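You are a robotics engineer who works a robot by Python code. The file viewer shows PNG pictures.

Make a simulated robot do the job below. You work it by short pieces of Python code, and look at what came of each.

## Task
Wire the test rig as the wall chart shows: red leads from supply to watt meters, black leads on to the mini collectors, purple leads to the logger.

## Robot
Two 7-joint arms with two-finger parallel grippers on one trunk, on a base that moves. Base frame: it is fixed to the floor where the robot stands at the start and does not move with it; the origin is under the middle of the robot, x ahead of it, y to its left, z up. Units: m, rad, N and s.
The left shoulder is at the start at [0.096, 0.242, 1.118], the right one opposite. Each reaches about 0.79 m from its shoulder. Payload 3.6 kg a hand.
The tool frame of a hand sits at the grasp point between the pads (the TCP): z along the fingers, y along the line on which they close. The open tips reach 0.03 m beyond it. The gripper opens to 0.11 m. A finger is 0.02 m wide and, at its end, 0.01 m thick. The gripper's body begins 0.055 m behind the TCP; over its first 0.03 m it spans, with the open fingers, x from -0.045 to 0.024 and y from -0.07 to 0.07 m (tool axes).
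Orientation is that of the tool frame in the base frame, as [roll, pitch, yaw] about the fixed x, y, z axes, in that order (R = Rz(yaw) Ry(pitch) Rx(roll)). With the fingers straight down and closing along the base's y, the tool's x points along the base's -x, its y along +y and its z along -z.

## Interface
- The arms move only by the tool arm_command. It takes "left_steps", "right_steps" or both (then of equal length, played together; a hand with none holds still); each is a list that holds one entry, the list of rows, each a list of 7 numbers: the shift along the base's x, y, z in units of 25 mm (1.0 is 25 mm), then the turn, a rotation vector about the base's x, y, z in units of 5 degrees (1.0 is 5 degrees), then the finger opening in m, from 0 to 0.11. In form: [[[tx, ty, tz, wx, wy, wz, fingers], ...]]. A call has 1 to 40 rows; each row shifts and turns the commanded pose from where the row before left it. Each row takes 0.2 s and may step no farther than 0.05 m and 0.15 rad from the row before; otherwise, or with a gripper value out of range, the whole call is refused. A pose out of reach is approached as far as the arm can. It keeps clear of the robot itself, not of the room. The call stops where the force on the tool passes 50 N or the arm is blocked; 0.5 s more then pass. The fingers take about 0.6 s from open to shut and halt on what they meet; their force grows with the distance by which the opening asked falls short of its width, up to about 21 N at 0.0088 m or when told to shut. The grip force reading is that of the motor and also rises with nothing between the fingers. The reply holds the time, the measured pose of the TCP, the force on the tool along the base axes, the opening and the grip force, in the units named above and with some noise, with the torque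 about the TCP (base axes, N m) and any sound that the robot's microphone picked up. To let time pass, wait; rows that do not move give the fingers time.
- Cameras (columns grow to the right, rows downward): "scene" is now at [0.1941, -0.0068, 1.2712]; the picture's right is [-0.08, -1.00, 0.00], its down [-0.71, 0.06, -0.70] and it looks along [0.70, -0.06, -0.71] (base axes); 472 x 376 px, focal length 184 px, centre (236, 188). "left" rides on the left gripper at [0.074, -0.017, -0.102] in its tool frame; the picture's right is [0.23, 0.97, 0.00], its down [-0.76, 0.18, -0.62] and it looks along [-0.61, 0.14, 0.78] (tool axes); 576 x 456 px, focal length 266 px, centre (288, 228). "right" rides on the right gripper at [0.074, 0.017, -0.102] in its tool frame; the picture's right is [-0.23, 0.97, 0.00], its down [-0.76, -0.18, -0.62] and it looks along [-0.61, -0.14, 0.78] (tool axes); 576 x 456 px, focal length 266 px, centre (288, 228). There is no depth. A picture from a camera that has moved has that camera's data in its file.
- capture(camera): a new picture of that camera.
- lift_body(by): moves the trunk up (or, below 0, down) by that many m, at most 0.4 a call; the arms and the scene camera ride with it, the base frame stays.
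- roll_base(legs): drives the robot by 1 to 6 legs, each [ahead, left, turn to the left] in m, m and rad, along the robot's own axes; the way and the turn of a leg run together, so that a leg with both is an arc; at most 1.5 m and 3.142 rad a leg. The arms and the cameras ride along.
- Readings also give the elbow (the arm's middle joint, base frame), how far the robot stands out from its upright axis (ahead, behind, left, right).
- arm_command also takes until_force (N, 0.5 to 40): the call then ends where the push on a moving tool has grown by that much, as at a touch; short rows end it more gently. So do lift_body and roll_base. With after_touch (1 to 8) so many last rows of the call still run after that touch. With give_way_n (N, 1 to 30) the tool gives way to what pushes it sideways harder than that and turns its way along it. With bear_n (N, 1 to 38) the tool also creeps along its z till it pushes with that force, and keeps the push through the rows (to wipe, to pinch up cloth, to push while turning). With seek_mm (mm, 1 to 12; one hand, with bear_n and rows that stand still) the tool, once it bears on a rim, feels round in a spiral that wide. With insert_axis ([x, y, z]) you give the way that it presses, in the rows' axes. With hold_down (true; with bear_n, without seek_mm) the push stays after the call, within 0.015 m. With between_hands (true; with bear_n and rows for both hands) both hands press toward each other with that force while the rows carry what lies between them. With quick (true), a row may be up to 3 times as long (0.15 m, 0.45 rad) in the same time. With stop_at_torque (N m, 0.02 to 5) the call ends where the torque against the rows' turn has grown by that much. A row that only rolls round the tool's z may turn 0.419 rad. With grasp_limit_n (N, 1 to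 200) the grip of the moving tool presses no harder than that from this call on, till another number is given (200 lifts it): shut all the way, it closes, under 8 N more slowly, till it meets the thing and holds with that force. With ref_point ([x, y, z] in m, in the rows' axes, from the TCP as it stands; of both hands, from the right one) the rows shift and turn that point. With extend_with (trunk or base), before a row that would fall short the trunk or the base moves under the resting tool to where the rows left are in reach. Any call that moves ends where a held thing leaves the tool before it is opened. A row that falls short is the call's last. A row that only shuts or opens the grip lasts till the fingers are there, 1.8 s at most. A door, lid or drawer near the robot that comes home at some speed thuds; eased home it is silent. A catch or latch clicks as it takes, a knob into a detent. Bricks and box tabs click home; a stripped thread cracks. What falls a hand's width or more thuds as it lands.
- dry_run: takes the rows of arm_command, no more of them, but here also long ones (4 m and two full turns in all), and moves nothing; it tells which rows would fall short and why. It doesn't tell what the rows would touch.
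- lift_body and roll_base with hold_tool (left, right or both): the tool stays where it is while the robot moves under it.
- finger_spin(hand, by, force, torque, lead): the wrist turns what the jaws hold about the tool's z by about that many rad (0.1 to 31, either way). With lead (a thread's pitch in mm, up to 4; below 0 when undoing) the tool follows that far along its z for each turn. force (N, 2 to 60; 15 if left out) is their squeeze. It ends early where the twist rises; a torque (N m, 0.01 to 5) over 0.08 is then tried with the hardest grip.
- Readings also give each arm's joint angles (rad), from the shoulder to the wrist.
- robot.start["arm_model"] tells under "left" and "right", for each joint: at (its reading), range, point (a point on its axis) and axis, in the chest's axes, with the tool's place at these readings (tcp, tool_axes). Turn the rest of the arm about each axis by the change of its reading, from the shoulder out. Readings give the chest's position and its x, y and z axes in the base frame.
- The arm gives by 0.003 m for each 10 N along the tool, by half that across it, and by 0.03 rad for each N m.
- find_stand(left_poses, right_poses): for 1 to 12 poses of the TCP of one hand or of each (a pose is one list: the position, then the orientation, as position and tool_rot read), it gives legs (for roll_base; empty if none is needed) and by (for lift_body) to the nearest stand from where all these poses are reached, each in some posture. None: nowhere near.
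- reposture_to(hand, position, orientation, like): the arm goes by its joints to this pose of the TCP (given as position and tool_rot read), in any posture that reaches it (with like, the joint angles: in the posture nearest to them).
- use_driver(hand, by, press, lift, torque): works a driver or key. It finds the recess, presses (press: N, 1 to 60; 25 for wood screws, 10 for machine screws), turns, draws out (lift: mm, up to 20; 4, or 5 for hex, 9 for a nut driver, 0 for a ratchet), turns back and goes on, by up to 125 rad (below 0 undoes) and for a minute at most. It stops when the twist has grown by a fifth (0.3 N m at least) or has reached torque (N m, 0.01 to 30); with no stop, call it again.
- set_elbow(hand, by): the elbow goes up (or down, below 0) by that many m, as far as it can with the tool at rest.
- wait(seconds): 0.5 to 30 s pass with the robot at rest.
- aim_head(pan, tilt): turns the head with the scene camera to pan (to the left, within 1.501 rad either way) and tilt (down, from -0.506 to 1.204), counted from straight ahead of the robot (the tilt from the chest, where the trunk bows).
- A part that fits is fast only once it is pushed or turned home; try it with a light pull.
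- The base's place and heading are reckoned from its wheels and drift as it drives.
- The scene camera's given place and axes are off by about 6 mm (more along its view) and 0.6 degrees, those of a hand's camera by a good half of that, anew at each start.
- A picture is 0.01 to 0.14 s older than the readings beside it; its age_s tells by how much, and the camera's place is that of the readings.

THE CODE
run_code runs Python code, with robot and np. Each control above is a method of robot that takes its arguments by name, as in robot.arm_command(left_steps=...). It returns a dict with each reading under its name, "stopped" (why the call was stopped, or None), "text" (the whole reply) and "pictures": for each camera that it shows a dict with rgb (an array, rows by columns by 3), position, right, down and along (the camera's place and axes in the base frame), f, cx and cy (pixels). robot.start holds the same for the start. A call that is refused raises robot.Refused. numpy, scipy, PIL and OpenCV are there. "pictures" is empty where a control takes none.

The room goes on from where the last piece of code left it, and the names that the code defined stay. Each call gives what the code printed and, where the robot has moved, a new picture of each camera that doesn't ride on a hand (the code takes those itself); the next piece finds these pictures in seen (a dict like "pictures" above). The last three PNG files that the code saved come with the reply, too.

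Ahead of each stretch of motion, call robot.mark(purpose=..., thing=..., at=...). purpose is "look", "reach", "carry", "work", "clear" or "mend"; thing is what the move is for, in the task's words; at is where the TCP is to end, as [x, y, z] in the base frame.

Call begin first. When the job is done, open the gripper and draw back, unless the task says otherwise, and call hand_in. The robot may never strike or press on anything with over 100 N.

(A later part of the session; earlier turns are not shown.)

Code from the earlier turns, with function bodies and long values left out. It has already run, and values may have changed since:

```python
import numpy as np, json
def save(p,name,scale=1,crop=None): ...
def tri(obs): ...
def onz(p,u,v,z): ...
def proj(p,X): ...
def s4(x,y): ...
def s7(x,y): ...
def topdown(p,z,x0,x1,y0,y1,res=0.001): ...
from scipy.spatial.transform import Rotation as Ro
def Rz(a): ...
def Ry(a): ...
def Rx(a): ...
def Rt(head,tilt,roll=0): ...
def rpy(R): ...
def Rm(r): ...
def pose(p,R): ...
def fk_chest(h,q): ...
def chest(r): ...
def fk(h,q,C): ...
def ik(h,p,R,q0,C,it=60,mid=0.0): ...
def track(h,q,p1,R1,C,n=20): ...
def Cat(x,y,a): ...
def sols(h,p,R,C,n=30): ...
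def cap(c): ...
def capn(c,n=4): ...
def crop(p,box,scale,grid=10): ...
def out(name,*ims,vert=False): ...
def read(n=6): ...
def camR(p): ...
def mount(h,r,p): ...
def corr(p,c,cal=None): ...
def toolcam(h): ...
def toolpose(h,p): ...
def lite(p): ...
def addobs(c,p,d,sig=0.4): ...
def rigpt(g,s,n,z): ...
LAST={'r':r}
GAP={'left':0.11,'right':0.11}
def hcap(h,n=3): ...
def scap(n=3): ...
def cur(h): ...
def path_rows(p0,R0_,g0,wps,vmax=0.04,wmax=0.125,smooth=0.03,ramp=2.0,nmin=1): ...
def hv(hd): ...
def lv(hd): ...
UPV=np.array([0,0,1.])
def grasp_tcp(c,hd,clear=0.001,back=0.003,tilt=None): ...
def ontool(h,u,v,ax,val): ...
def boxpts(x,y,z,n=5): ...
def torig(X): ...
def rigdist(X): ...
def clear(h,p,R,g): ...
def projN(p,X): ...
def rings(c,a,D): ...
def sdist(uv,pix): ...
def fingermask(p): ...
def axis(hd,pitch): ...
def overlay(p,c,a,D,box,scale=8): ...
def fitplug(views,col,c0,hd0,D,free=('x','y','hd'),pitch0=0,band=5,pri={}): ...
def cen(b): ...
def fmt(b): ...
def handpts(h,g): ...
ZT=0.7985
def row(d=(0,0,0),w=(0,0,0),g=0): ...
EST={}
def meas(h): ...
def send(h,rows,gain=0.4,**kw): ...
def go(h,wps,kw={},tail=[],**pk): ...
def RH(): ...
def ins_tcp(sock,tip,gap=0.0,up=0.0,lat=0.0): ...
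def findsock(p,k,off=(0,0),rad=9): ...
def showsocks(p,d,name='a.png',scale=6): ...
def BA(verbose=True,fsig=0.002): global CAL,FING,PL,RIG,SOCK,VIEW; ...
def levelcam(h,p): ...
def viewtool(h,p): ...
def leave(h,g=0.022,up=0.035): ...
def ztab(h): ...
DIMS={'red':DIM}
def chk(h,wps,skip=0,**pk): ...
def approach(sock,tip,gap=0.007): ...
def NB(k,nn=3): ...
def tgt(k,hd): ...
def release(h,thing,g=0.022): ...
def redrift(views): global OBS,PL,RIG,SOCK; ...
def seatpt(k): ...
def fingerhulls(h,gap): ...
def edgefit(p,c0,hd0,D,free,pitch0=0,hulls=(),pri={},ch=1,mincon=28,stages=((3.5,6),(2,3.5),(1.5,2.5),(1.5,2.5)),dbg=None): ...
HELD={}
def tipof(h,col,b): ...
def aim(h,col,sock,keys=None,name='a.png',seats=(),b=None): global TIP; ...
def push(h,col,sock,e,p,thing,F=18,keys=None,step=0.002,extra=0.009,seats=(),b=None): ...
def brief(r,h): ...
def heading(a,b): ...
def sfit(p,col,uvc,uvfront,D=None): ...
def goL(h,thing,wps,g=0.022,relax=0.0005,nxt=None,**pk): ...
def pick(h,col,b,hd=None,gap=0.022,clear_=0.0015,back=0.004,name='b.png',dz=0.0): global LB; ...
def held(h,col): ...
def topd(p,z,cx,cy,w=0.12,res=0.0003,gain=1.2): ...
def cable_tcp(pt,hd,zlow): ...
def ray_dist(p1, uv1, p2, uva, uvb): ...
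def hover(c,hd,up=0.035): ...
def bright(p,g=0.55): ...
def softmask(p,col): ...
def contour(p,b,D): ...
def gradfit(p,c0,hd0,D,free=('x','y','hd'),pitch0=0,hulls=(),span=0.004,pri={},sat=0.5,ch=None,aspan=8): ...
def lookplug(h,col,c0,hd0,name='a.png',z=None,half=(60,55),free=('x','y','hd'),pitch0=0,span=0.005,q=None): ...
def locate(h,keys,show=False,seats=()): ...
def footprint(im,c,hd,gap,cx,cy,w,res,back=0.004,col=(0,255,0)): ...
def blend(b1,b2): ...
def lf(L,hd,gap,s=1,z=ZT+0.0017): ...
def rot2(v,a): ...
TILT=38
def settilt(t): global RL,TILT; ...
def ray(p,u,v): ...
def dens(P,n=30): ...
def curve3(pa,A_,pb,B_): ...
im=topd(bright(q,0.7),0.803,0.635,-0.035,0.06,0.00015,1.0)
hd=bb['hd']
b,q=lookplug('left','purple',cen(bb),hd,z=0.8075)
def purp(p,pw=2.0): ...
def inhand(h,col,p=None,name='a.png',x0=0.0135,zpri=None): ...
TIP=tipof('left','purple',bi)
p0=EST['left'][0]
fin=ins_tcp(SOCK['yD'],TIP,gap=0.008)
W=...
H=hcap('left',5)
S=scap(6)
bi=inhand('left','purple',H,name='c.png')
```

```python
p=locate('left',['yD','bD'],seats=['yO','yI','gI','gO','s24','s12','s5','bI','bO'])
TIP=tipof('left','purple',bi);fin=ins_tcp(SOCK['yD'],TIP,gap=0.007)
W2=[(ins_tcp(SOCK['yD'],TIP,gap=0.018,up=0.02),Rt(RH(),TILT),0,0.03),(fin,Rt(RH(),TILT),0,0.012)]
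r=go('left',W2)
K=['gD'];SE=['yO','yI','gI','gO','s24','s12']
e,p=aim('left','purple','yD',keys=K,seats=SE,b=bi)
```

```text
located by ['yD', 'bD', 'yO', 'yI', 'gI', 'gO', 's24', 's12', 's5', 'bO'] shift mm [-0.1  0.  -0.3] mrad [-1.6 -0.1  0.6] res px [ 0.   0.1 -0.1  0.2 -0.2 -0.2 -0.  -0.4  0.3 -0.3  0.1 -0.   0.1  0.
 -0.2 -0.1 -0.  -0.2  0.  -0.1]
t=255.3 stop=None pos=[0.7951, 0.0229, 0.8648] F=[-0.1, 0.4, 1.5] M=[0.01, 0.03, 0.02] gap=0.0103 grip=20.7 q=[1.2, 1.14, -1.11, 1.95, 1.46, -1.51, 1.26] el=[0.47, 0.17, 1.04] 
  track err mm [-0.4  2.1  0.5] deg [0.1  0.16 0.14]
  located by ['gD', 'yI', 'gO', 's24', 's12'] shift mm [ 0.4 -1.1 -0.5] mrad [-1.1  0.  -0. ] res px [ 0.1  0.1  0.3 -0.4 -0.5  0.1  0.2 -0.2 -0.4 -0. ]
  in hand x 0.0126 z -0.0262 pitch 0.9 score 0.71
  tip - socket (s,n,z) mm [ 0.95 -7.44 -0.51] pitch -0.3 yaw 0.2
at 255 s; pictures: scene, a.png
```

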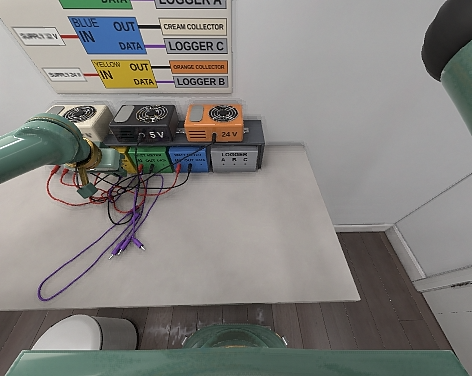

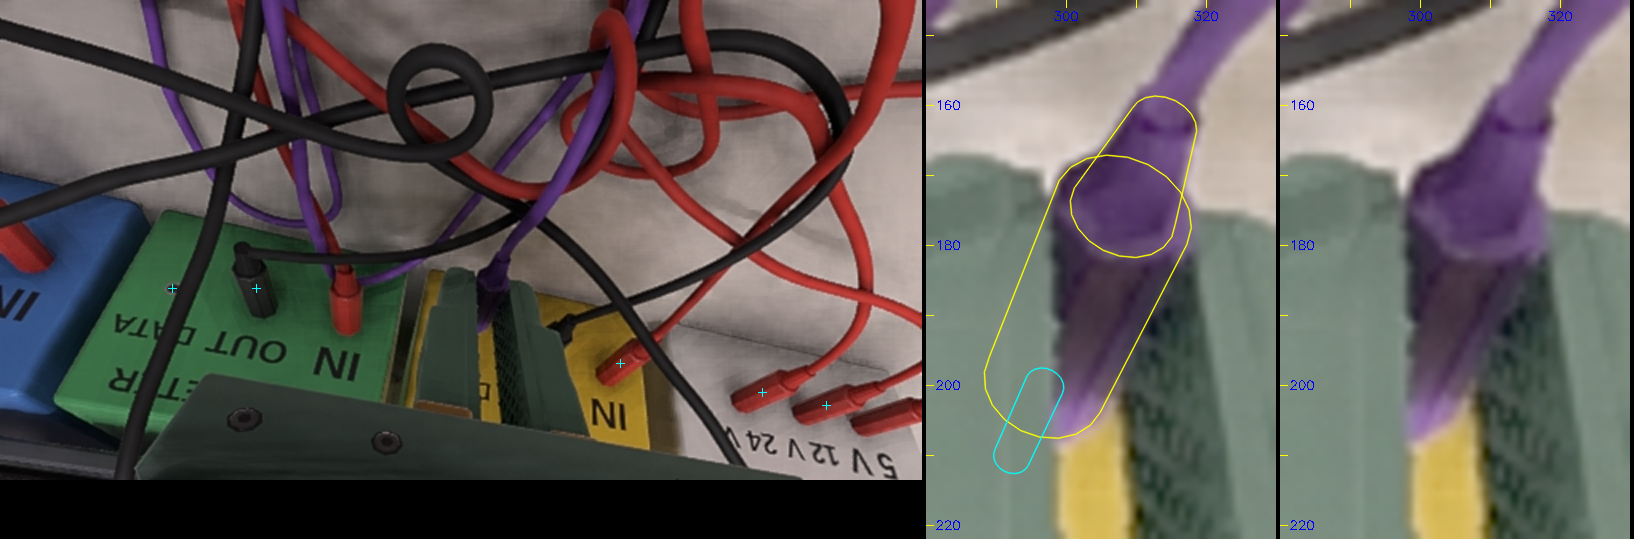

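```python
bi2=dict(bi);bi2['pitch']=0.4;bi2['x']=0.0125
e,p=aim('left','purple','yD',keys=K,seats=SE,b=bi2)
r,e2,p=push('left','purple','yD',e,p,"purple lead plug into yellow meter DATA",keys=K,seats=SE,F=16,extra=0.012,b=bi2)
```

```text
located by ['gD', 'yI', 'gO', 's24', 's12'] shift mm [ 0.4 -1.1 -0.5] mrad [-1.   0.  -0.1] res px [ 0.1  0.1  0.3 -0.4 -0.5  0.1  0.2 -0.2 -0.5  0. ]
  in hand x 0.0125 z -0.0262 pitch 0.9 score 0.71
  tip - socket (s,n,z) mm [ 0.94 -7.37 -0.29] pitch 0.2 yaw 0.2
t=258.8 stop=stopped in row 15 (left hand): the force on the tool changed by as much as was asked; the commanded pose now l pos=[0.8156, 0.0235, 0.865] F=[-5.6, 1.2, 2.3] M=[0.04, 0.19, 0.01] gap=0.0103 grip=21.5 q=[1.23, 1.08, -1.11, 1.85, 1.47, -1.54, 1.22] el=[0.49, 0.16, 1.03] ['heard: snap']
  located by ['gD', 'yO', 'yI', 'gI', 'gO', 's24', 's12'] shift mm [-1.2  0.6 -1. ] mrad [ 1.1  0.8 -0.5] res px [ 0.1 -4.6 -0.7  1.1 -0.2  0.3  0.5  1.1 -0.2  1.4  1.  -0.3 -0.3 -0.4]
  in hand x 0.0120 z -0.0262 pitch 2.1 score 0.69
  tip - socket (s,n,z) mm [ 0.22 13.21 -0.81] pitch -0.5 yaw 0.2
at 259 s; pictures: scene, a.png
```

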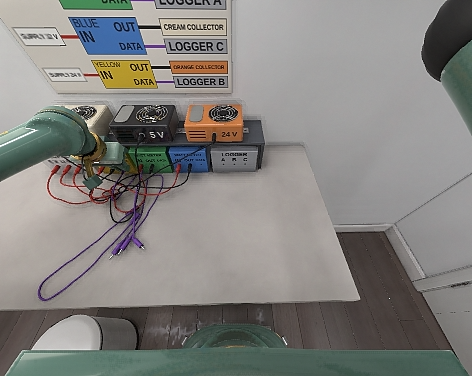

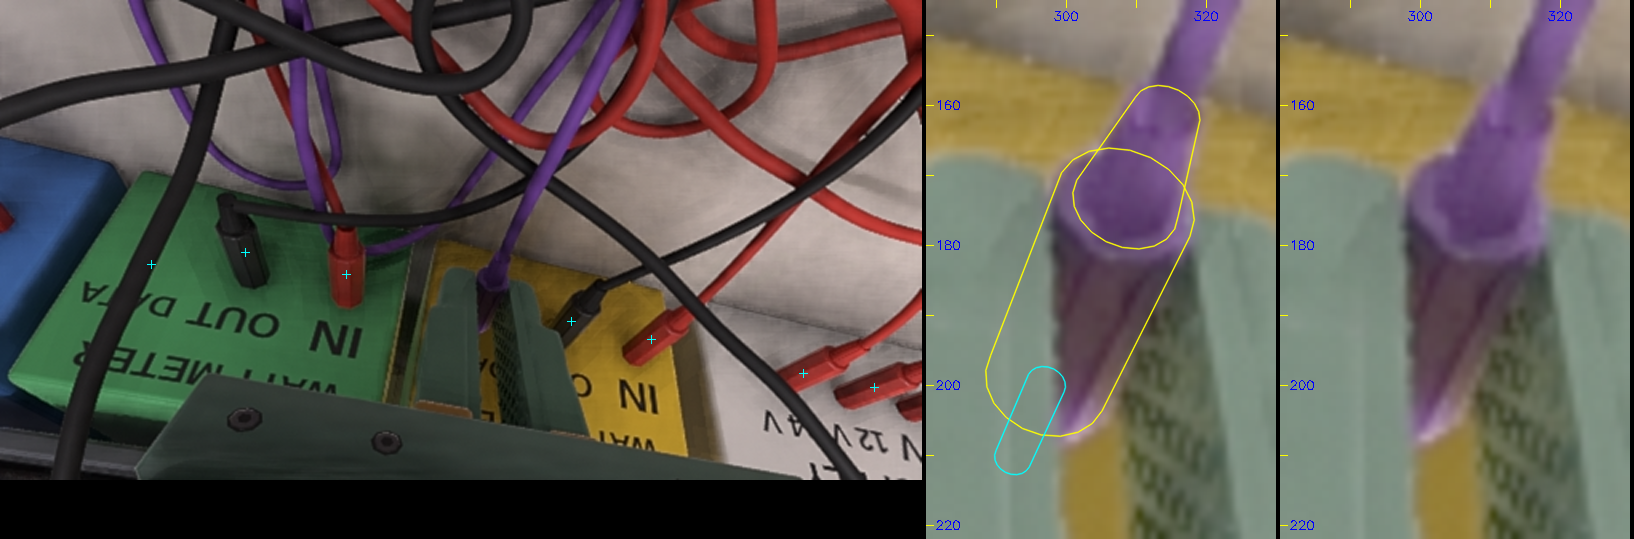

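```python
S=scap(10)
out('a.png',crop(S,(90,160,190,270),10))
bP3a=sfit(S,'purple',(138.5,243.5),(144,249.5))
im=topd(bright(S,0.8),0.803,0.63,-0.07,0.08,0.00016,1.1);footprint(im,cen(bP3a),bP3a['hd'],0.018,0.63,-0.07,0.08,0.00016)
out('b.png',im)
```

```text
Traceback (most recent call last):
  File "code121", line 4, in <module>
    bP3a=sfit(S,'purple',(138.5,243.5),(144,249.5))
  File "code46", line 5, in sfit
    D=D or DIMS[col];z=ZT+D['rb'];c=onz(p,*uvc,z);hd=heading(c,onz(p,*uvfront,z))
                                    ~~~^^^^^^^^^^
  File "code2", line 12, in onz
    o,d=ray(p,u,v);return o+d*(z-o[2])/d[2]
    ^^^
ValueError: too many values to unpack (expected 2)
at 259 s; pictures: a.png
```

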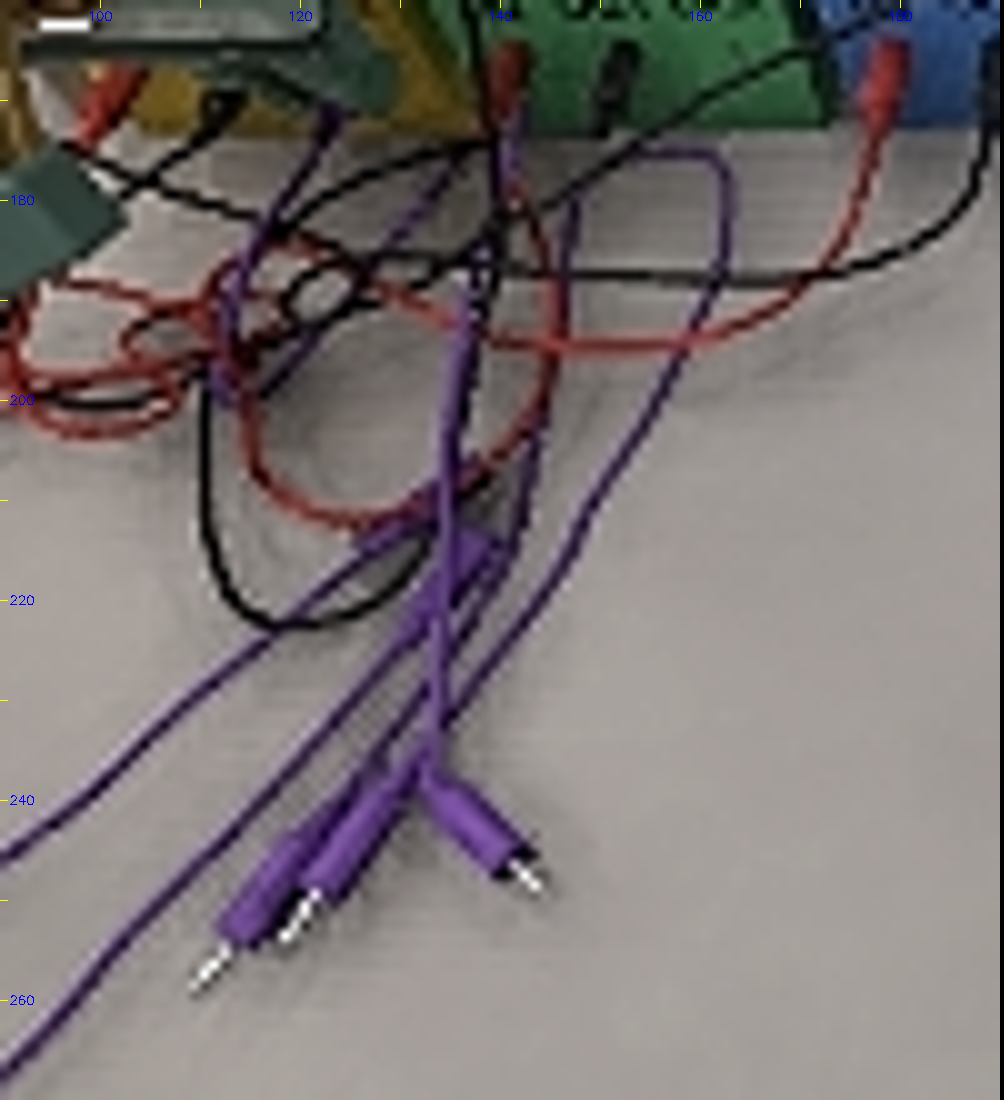

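```python
rayd=ray
def ray(p,u,v): return np.array(p['position'],float),rayd(p,u,v)
def curve3(pa,A_,pb,B_):
    B_=dens(B_);res=[]
    for u,v in A_:
        d=rayd(pa,u,v);ts=np.linspace(0.02,1.0,1000);X=pa['position']+np.outer(ts,d);X=X[(X[:,2]>ZT)&(X[:,2]<0.97)]
        uv=projN(pb,X);dd=np.linalg.norm(uv[:,None]-B_[None],axis=2).min(1);i=dd.argmin();res.append(np.r_[X[i],dd[i]])
    return np.array(res)
import types
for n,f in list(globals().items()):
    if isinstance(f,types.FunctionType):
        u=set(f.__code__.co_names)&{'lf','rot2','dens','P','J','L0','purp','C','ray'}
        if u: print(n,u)
bP3a=sfit(S,'purple',(138.5,243.5),(144,249.5))
im=topd(bright(S,0.8),0.803,0.63,-0.07,0.08,0.00016,1.1);footprint(im,cen(bP3a),bP3a['hd'],0.018,0.63,-0.07,0.08,0.00016)
out('b.png',im)
```

```text
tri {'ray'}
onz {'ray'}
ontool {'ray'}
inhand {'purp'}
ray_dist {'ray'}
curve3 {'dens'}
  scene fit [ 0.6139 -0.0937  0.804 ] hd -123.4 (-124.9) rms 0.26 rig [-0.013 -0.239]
at 259 s; pictures: b.png
```

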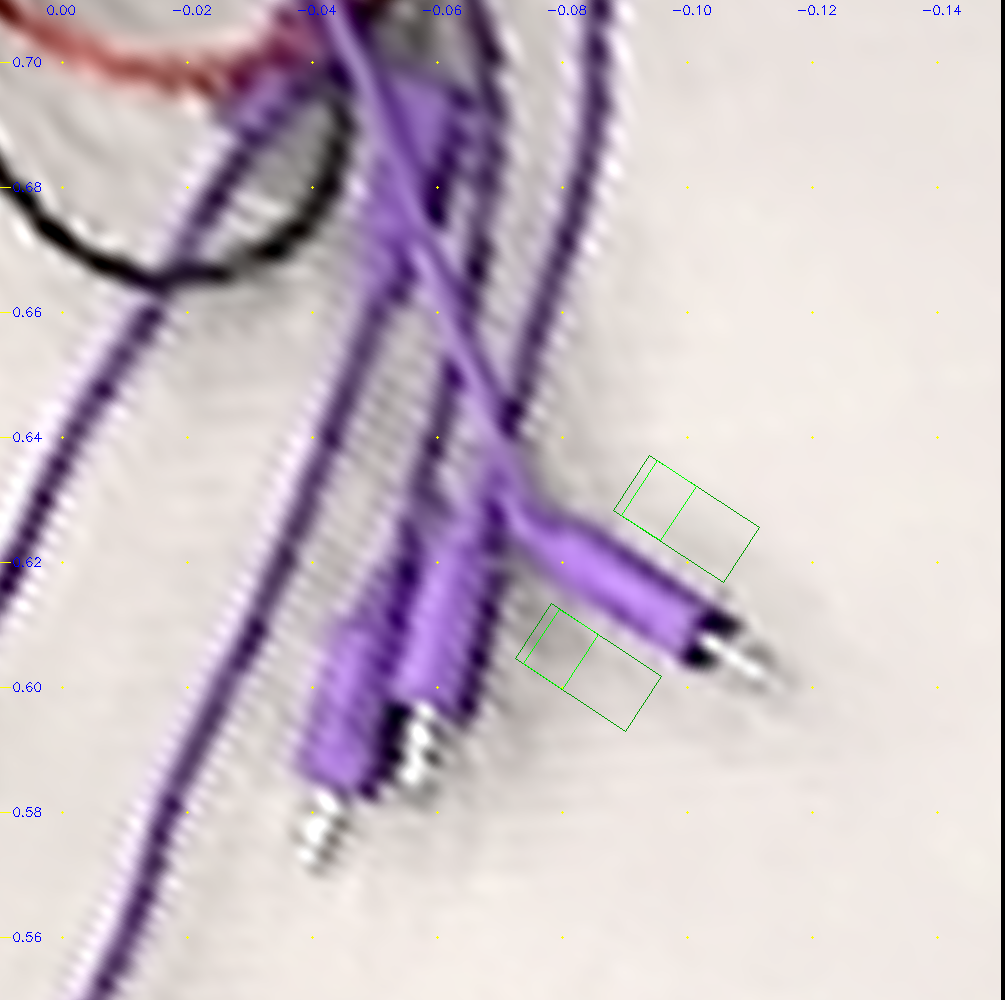

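```python
c=cen(bP3a);hd=bP3a['hd'];LB=0.025
GAP['left']=0.02
p0,R0_=EST['left']
W=[leave('left',0.02),(p0+UPV*0.09-hv(RH())*0.04,Rt(-3,TILT),0.02,0.035),(np.array([0.70,-0.03,0.96]),Rt(-60,TILT),0.02),(hover(c,hd)+UPV*0.03+hv(0)*0.012,Rt(hd+10,TILT),0.02),(hover(c,hd,0.035),Rt(hd,TILT),0.02,0.025)]
ok=chk('left',W,skip=2,wmax=0.14);GAP['left']=0.0
if ok:
    r=goL('left',"purple lead plug in yellow meter DATA",W,g=0.02,nxt=("purple lead plug",grasp_tcp(c,hd)),wmax=0.14)
    b,q=lookplug('left','purple',c,hd)
    S=scap(6);out('b.png',crop(S,(0,100,280,310),4))
```

```text
rows 21 | body-rig [28, 36, 48, 68, 84, 91, 97, 102, 106, 112, 118, 123, 127, 133, 138, 141, 144, 146, 149, 140, 137] | finger-rig [7, 15, 26, 45, 62, 70, 79, 88, 98, 108, 120, 130, 139, 149, 157, 164, 173, 180, 184, 187, 188] | table [0.1051 0.036 ] | every row is in reach
t=260.1 stop=None pos=[0.8158, 0.0226, 0.8645] F=[0.0, 0.3, 0.3] M=[0.03, -0.01, -0.02] gap=0.0201 grip=0.1 q=[1.22, 1.08, -1.1, 1.86, 1.47, -1.52, 1.22] el=[0.49, 0.16, 1.04] 
  track err mm [ 0.3 -0.5 -1. ] deg [-0.5  -0.53  0.02]
t=264.7 stop=None pos=[0.6236, -0.0783, 0.8664] F=[0.0, 0.0, -0.2] M=[0.0, 0.01, -0.01] gap=0.0201 grip=0.1 q=[1.06, 1.2, -1.0, 2.15, 2.31, -1.83, -0.79] el=[0.44, 0.18, 1.04] 
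  track err mm [-0.5  0.2  1. ] deg [-0.39  0.22 -0.09]
  plug [ 0.6134 -0.0939  0.804 ] hd -122.3 pitch 0.0 rms 0.08 score 0.00
at 265 s; pictures: scene, a.png, b.png
```

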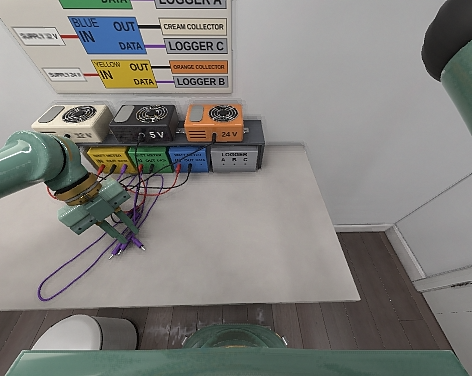

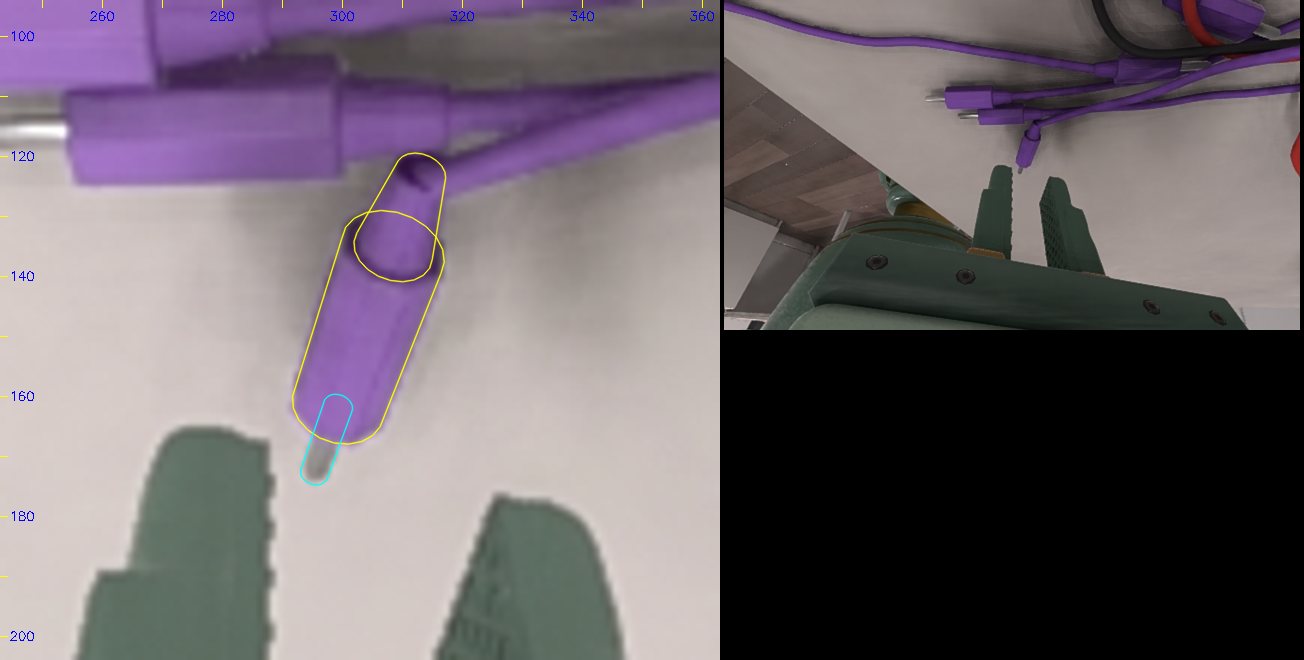

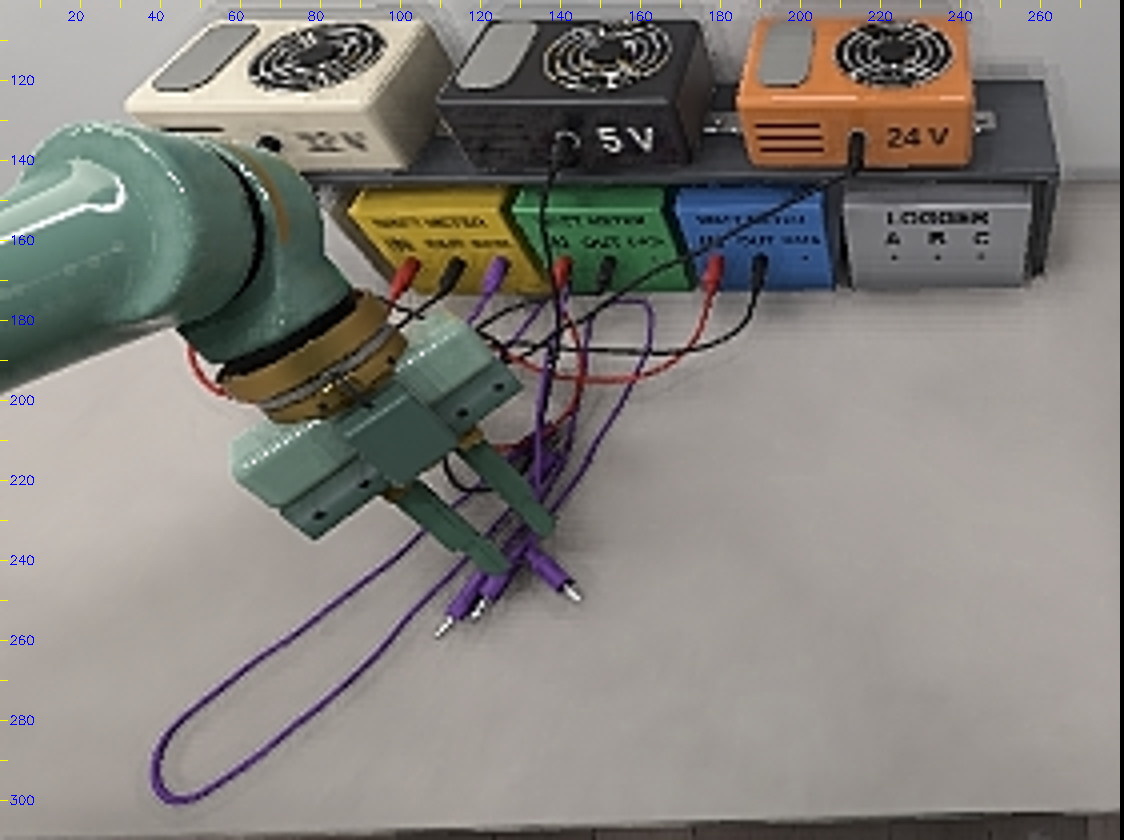

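```python
bi=pick('left','purple',b,gap=0.018,name='c.png')
if held('left','purple'):
    TIP=tipof('left','purple',bi);A=approach('lB',TIP);p0=EST['left'][0]
    W=[(p0+np.array([-0.003,-0.008,0.03]),Rt(-120,TILT),0,0.025),(np.array([0.625,-0.18,0.875]),Rt(-88,TILT),0,0.035),(np.array([0.69,-0.265,0.885]),Rt(-45,TILT),0,0.035)]
    W2=[(np.array([0.76,-0.315,0.89]),Rt(-8,TILT),0,0.03)]+A
    if chk('left',W+W2,wmax=0.14):
        robot.mark(purpose="carry",thing="purple lead plug to logger B",at=A[1][0].tolist())
        r=go('left',W,wmax=0.14)
        S=scap(6);H=hcap('left',5);bi=inhand('left','purple',H,name='c.png')
        out('a.png',crop(S,(0,100,280,310),5))
        out('b.png',crop(bright(H,0.7),(0,0,576,330),2))
```

```text
t=266.9 stop=None pos=[0.6219, -0.0837, 0.8313] F=[1.0, 0.0, 1.4] M=[0.03, -0.04, 0.05] gap=0.0102 grip=20.9 q=[0.97, 1.17, -1.01, 2.14, 2.18, -1.75, -0.82] el=[0.44, 0.17, 1.02] 
  track err mm [ 1.1 -1.3 -0.3] deg [-0.1   0.32 -0.33]
  in hand x 0.0112 z -0.0264 pitch -1.4 score 0.64
rows 22 | body-rig [142, 149, 159, 164, 169, 174, 174, 170, 162, 156, 151, 145, 139, 133, 124, 114, 100, 82, 68, 56, 49, 46] | finger-rig [195, 198, 201, 205, 209, 212, 209, 198, 187, 176, 165, 152, 139, 125, 112, 98, 81, 62, 46, 34, 26, 24] | table [0.073  0.0041] | every row is in reach
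t=269.9 stop=None pos=[0.6883, -0.2643, 0.8846] F=[0.0, 0.5, 0.4] M=[0.01, -0.01, 0.03] gap=0.0102 grip=21.3 q=[1.28, 0.65, -1.27, 2.32, 1.54, -1.79, 1.24] el=[0.58, 0.07, 1.0] 
  track err mm [-2.   0.6 -0.7] deg [ 0.06 -0.08 -0.07]
  in hand x 0.0118 z -0.0267 pitch -2.5 score 0.71
at 270 s; pictures: scene, c.png, a.png, b.png
```

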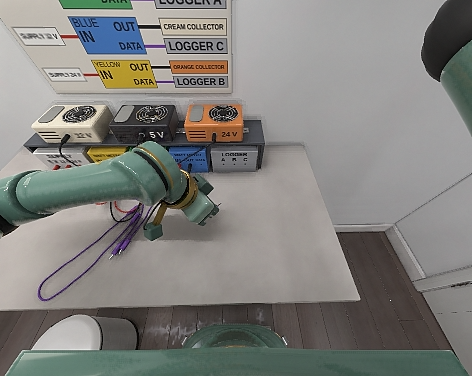

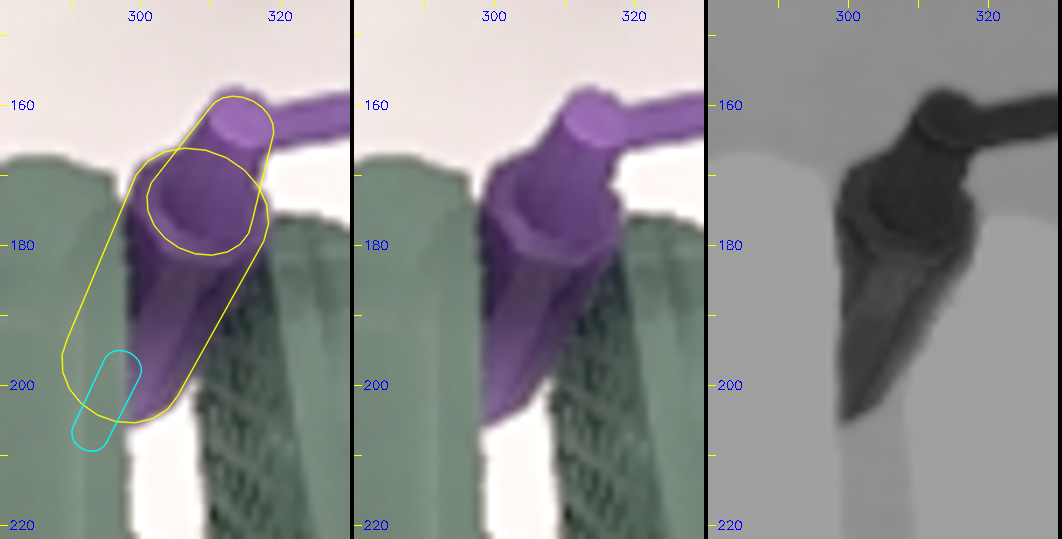

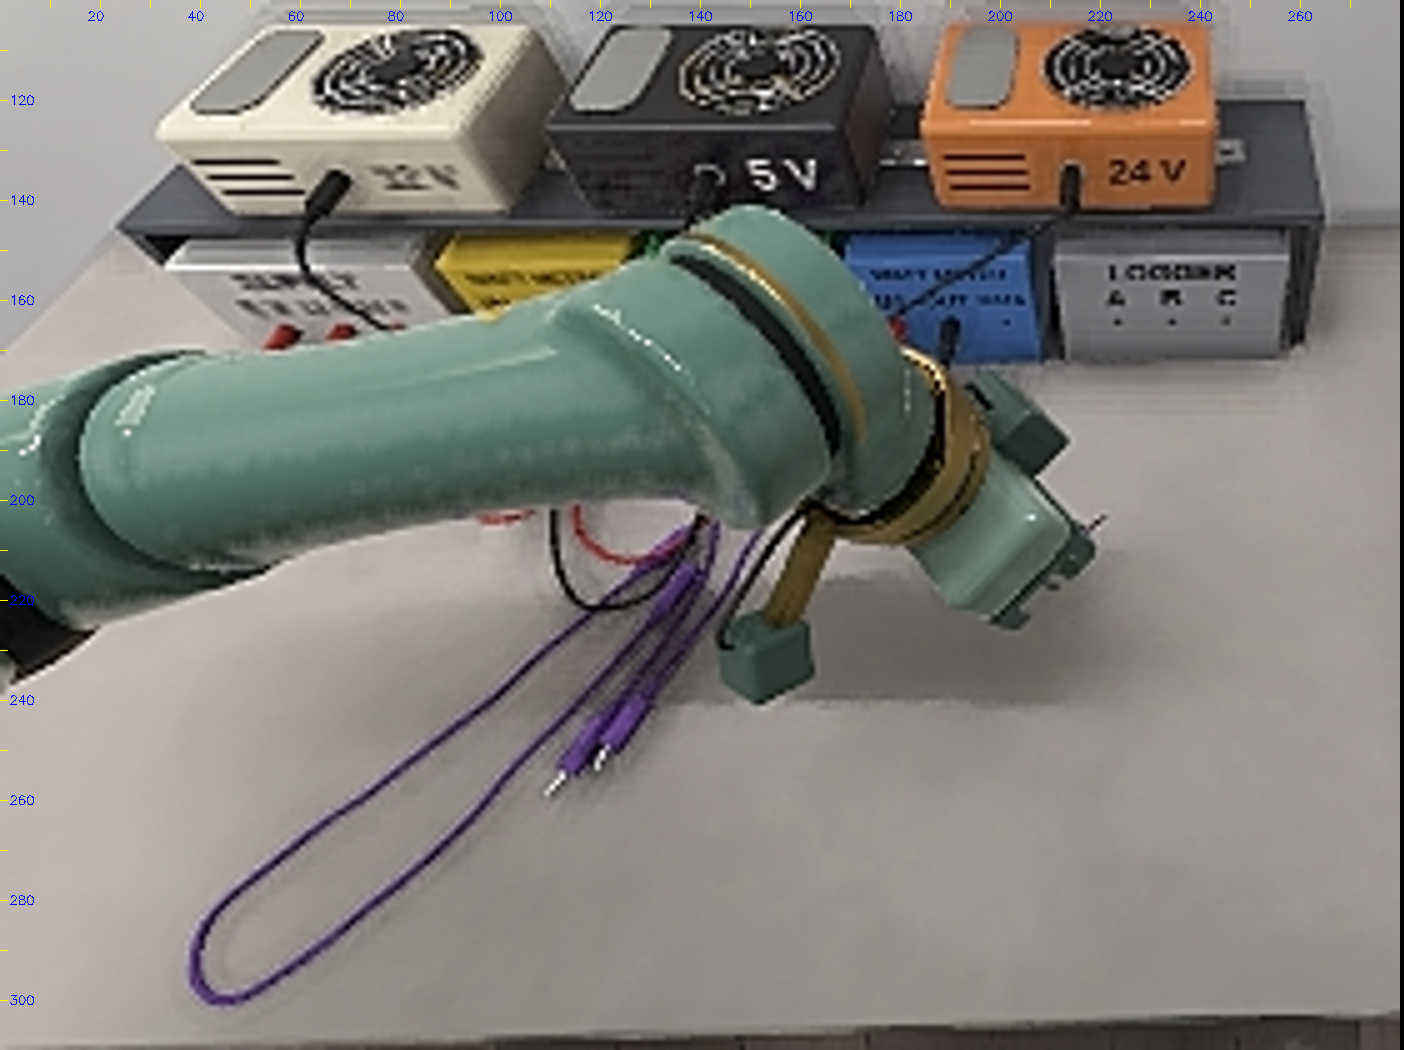

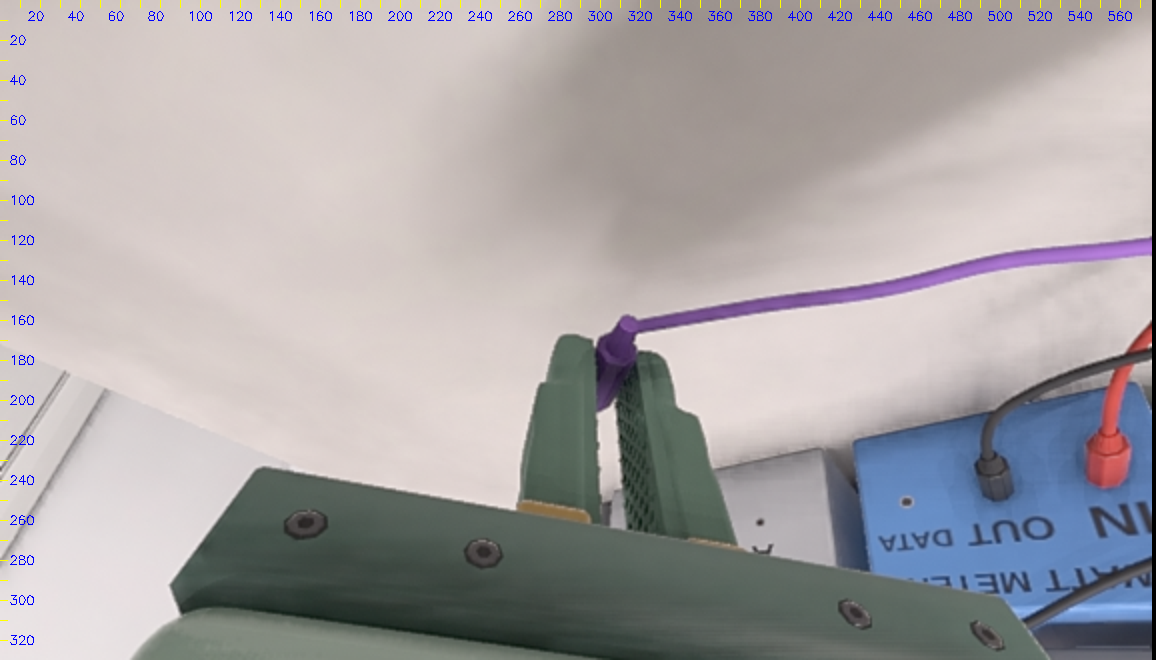

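```python
bi['pitch']=-2.0
TIP=tipof('left','purple',bi);A=approach('lB',TIP)
W2=[(np.array([0.765,-0.312,0.888]),Rt(-8,TILT),0,0.025),(A[0][0]-UPV*0.012,)+A[0][1:3]+(0.02,),A[1]]
r=go('left',W2,kw=dict(until_force=4),wmax=0.14)
K=['lA','lC','bD'];SE=['bO','bI']
e,p=aim('left','purple','lB',keys=K,seats=SE)
S=scap(6);out('b.png',crop(S,(0,100,280,310),5))
```

```text
t=276.7 stop=None pos=[0.8294, -0.3155, 0.8638] F=[0.0, 0.5, 0.2] M=[0.03, 0.04, 0.0] gap=0.0102 grip=20.6 q=[1.43, 0.21, -1.39, 1.65, 1.44, -1.98, 2.02] el=[0.65, -0.06, 1.01] 
  track err mm [ 0.7  1.2 -1.6] deg [ 0.24 -0.3  -0.01]
  located by ['lC', 'bD', 'bO', 'bI'] shift mm [-0.7 -1.1 -0.3] mrad [ 0.   0.2 -0.3] res px [-0.  -0.  -0.  -0.   0.5 -0.5 -0.3  0.5]
  in hand x 0.0114 z -0.0263 pitch -1.5 score 0.69
  tip - socket (s,n,z) mm [ 0.85 -6.32 -1.21] pitch -1.2 yaw -0.0
at 277 s; pictures: scene, a.png, b.png
```

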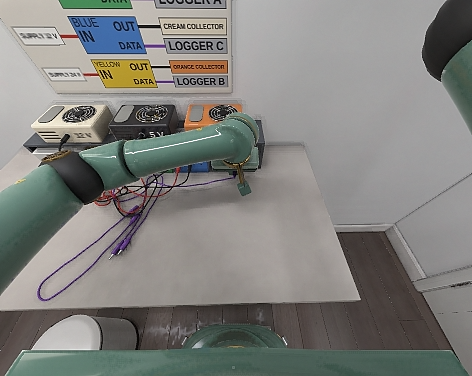

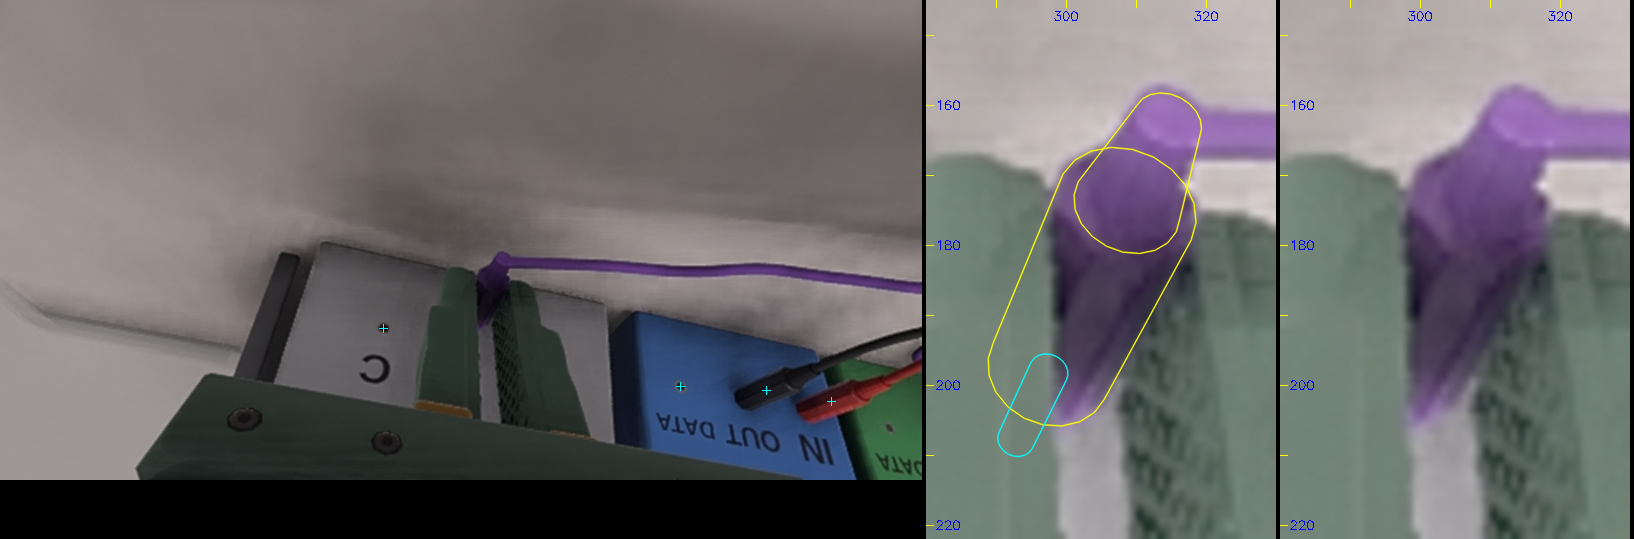

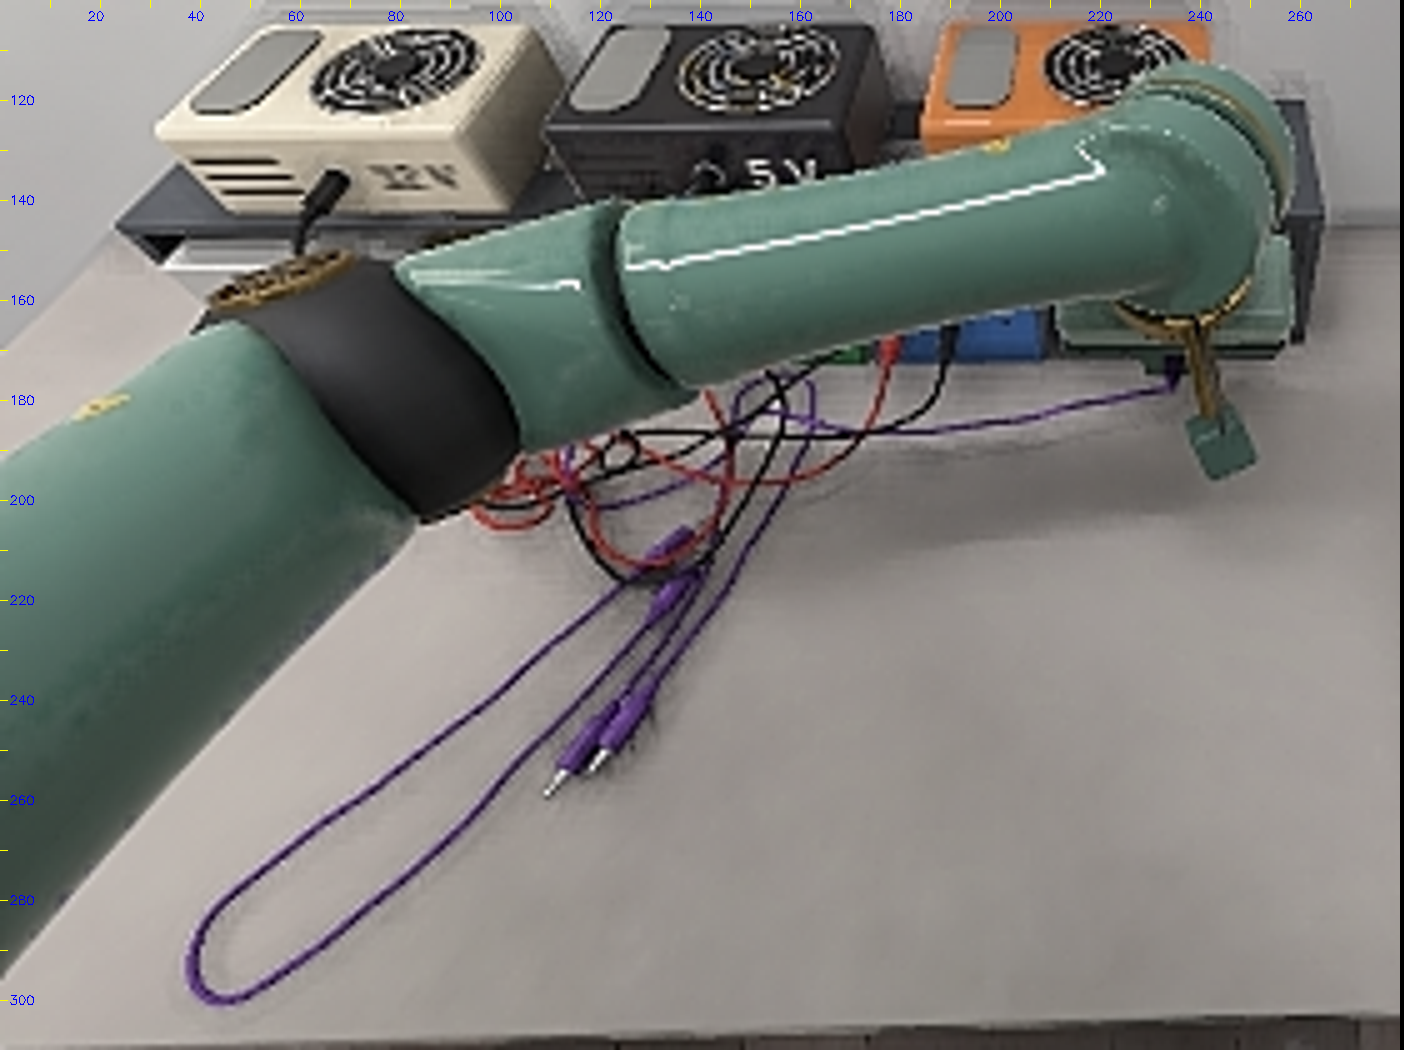

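```python
bi=HELD['left']
r,e2,p=push('left','purple','lB',e,p,"purple lead plug into logger B",keys=K,seats=SE,F=16,extra=0.012,b=bi)
S=scap(10)
im=topd(bright(S,0.8),0.803,0.64,-0.04,0.13,0.00022,1.1)
out('b.png',im)
```

```text
t=280.4 stop=stopped in row 16 (left hand): the force on the tool changed by as much as was asked; the commanded pose now l pos=[0.8521, -0.3145, 0.8663] F=[-6.3, 3.8, 1.8] M=[0.09, 0.15, 0.09] gap=0.0101 grip=21.6 q=[1.44, 0.18, -1.37, 1.54, 1.44, -1.94, 1.94] el=[0.65, -0.06, 1.01] ['heard: snap']
  located by ['lA', 'lC', 'bD', 'bO', 'bI'] shift mm [-0.2 -0.4 -0.9] mrad [-0.6  0.2  0.6] res px [-0.6  0.3  0.2 -0.   0.2 -0.2  0.2 -0.4 -0.1  0. ]
  in hand x 0.0116 z -0.0267 pitch 0.3 score 0.67
  tip - socket (s,n,z) mm [-0.11 14.31 -0.27] pitch -2.0 yaw 0.4
at 280 s; pictures: scene, a.png, b.png
```

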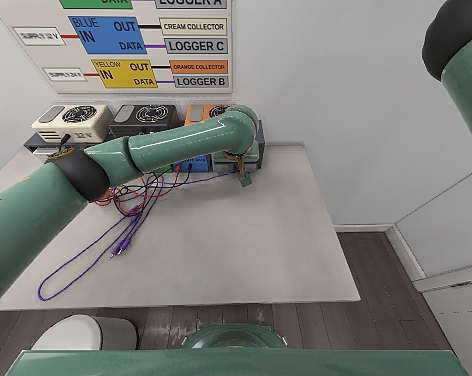

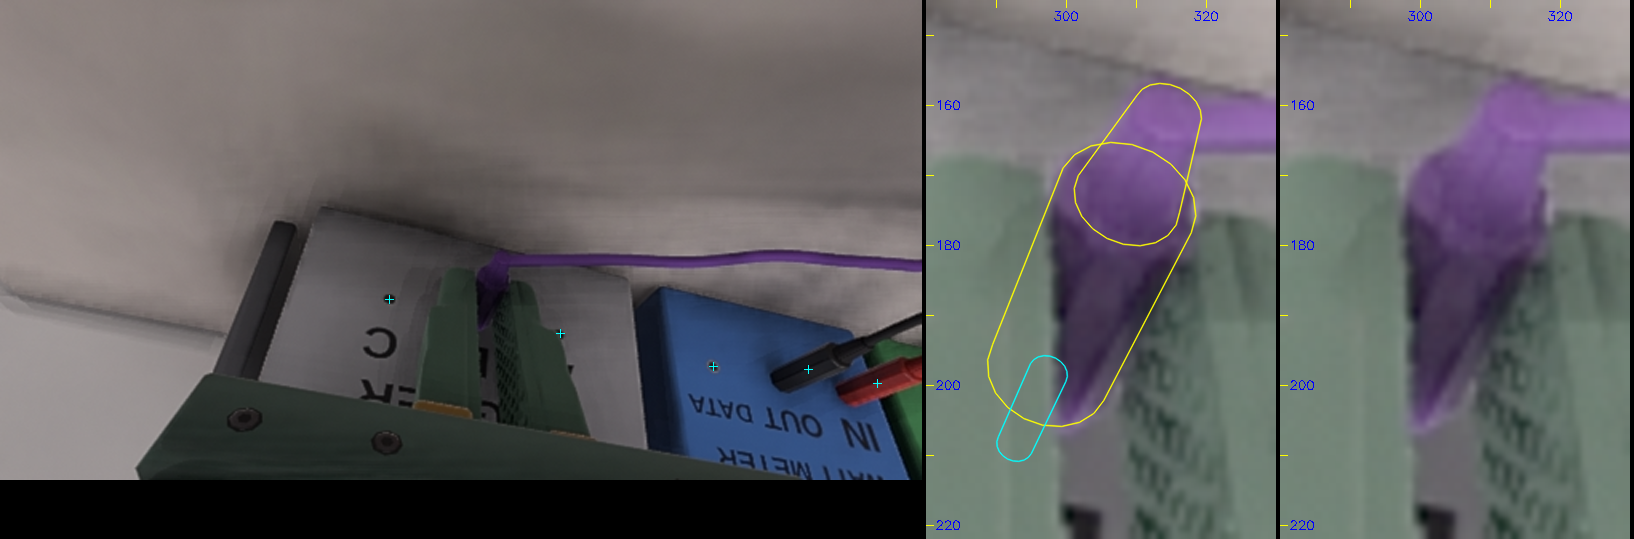

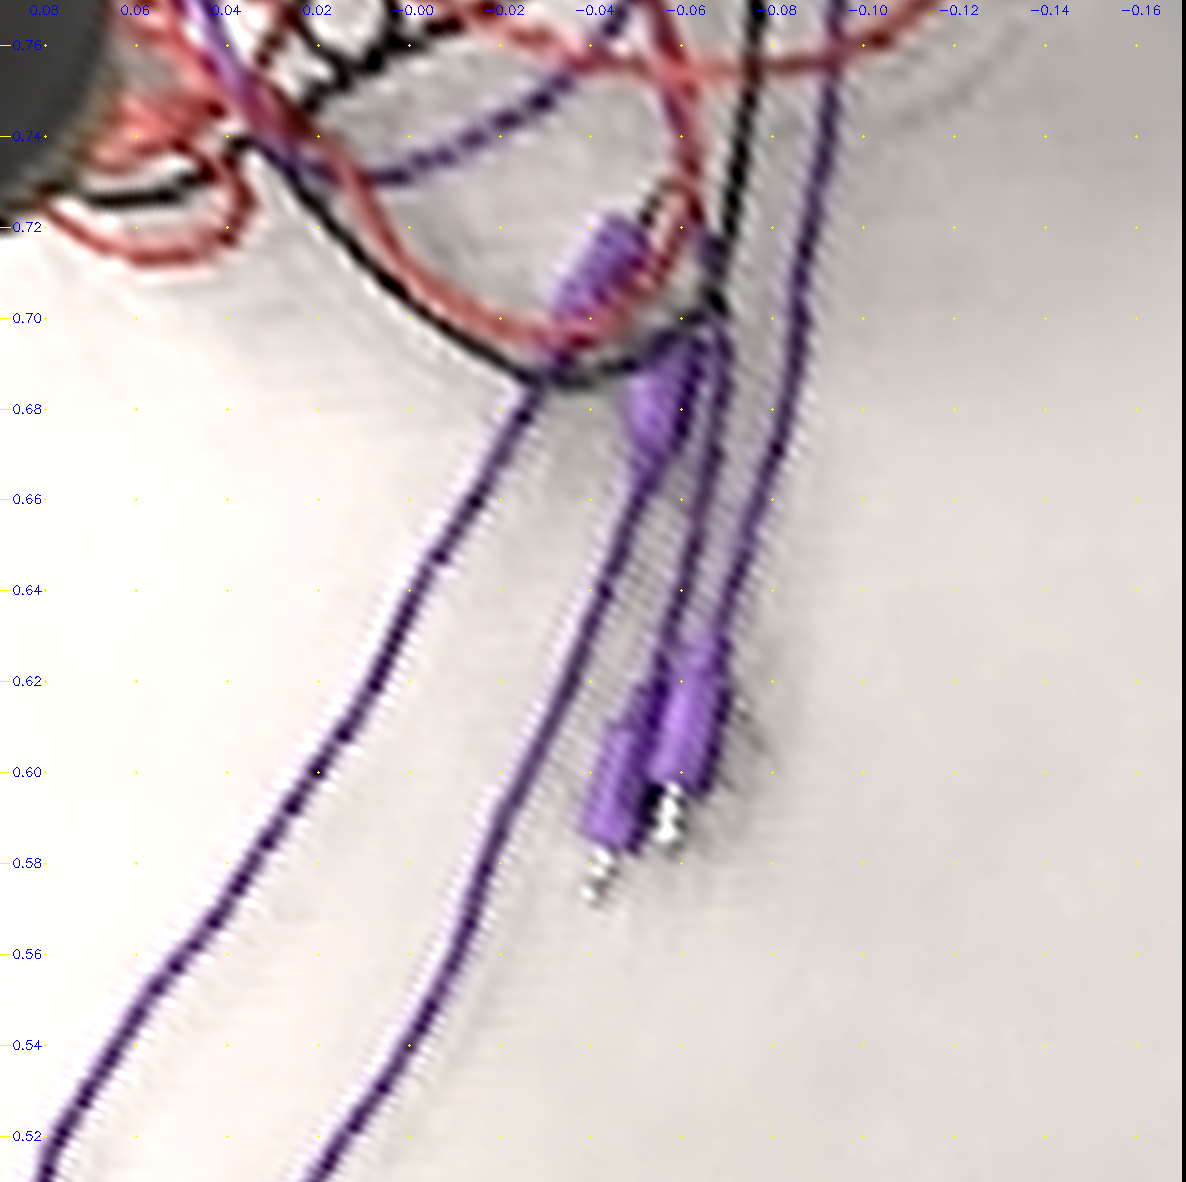

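```python
am=robot.start['arm_model']['left']
print(am.keys() if isinstance(am,dict) else type(am))
for k,v in am.items():
    print(k,v if not isinstance(v,list) or len(v)<4 else [ (j.get('range') if isinstance(j,dict) else j) for j in v])
def pose(p,R): return [float(x) for x in np.r_[p,Ro.from_matrix(R).as_euler('xyz')]]
PS=[pose(grasp_tcp([0.682,-0.056],-20,tilt=38),Rt(-20,38)),pose(grasp_tcp([0.64,0.0],-30,tilt=38),Rt(-30,38)),pose(grasp_tcp([0.595,-0.0475],167,tilt=25),Rt(167,25)),pose([0.84,-0.281,0.863],Rt(RH(),38)),pose([0.822,-0.094,0.863],Rt(RH(),38)),pose([0.76,-0.1,0.93],Rt(RH(),38))]
print(robot.find_stand(left_poses=PS)['text'])
print([l for l in robot.start['text'].split('\n') if l.startswith(('trunk','chest'))])
```

```text
dict_keys(['at', 'range', 'point', 'axis', 'slides', 'tcp', 'tool_axes'])
at [2.22721, 0.61854, -1.64497, 1.67429, 2.681, -2.12424, 1.80205]
range [[-1.15192, 2.96706], [-0.40143, 2.56563], [-2.56563, 2.56563], [0.03491, 2.51327], [-2.86234, 2.86234], [-2.86234, 2.86234], [-3.00197, 3.00197]]
point [[0.0193, 0.1737, 0.0001], [0.0193, 0.2417, 0.0001], [0.0796, 0.296, 0.0467], [0.2352, 0.399, 0.164], [0.2954, 0.3333, 0.2016], [0.3803, 0.1633, 0.2489], [0.392, 0.1633, 0.1952]]
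axis [[0.0, -1.0, 0.0], [-0.6108, 0.0, 0.7918], [-0.6451, -0.5799, -0.4976], [0.5752, 0.0603, -0.8158], [-0.4337, 0.868, -0.2416], [-0.9301, 0.1977, 0.3097], [-0.2124, 0.0, 0.9772]]
slides [False, False, False, False, False, False, False]
tcp [0.4207, 0.1633, 0.0632]
tool_axes [[-0.9772, -0.0009, -0.2124], [-0.0008, 1.0, -0.0002], [0.2124, 0.0, -0.9772]]
legs: []
by: 0.0
['trunk travel left (down, up): [-0.235, 0.528]', 'chest position: [0.0773, 0.001, 1.1228]', 'chest axes: [[0.9771, 0.0, -0.2127], [0.0, 1.0, 0.0], [0.2127, 0.0, 0.9771]]']
at 280 s; pictures: scene
```

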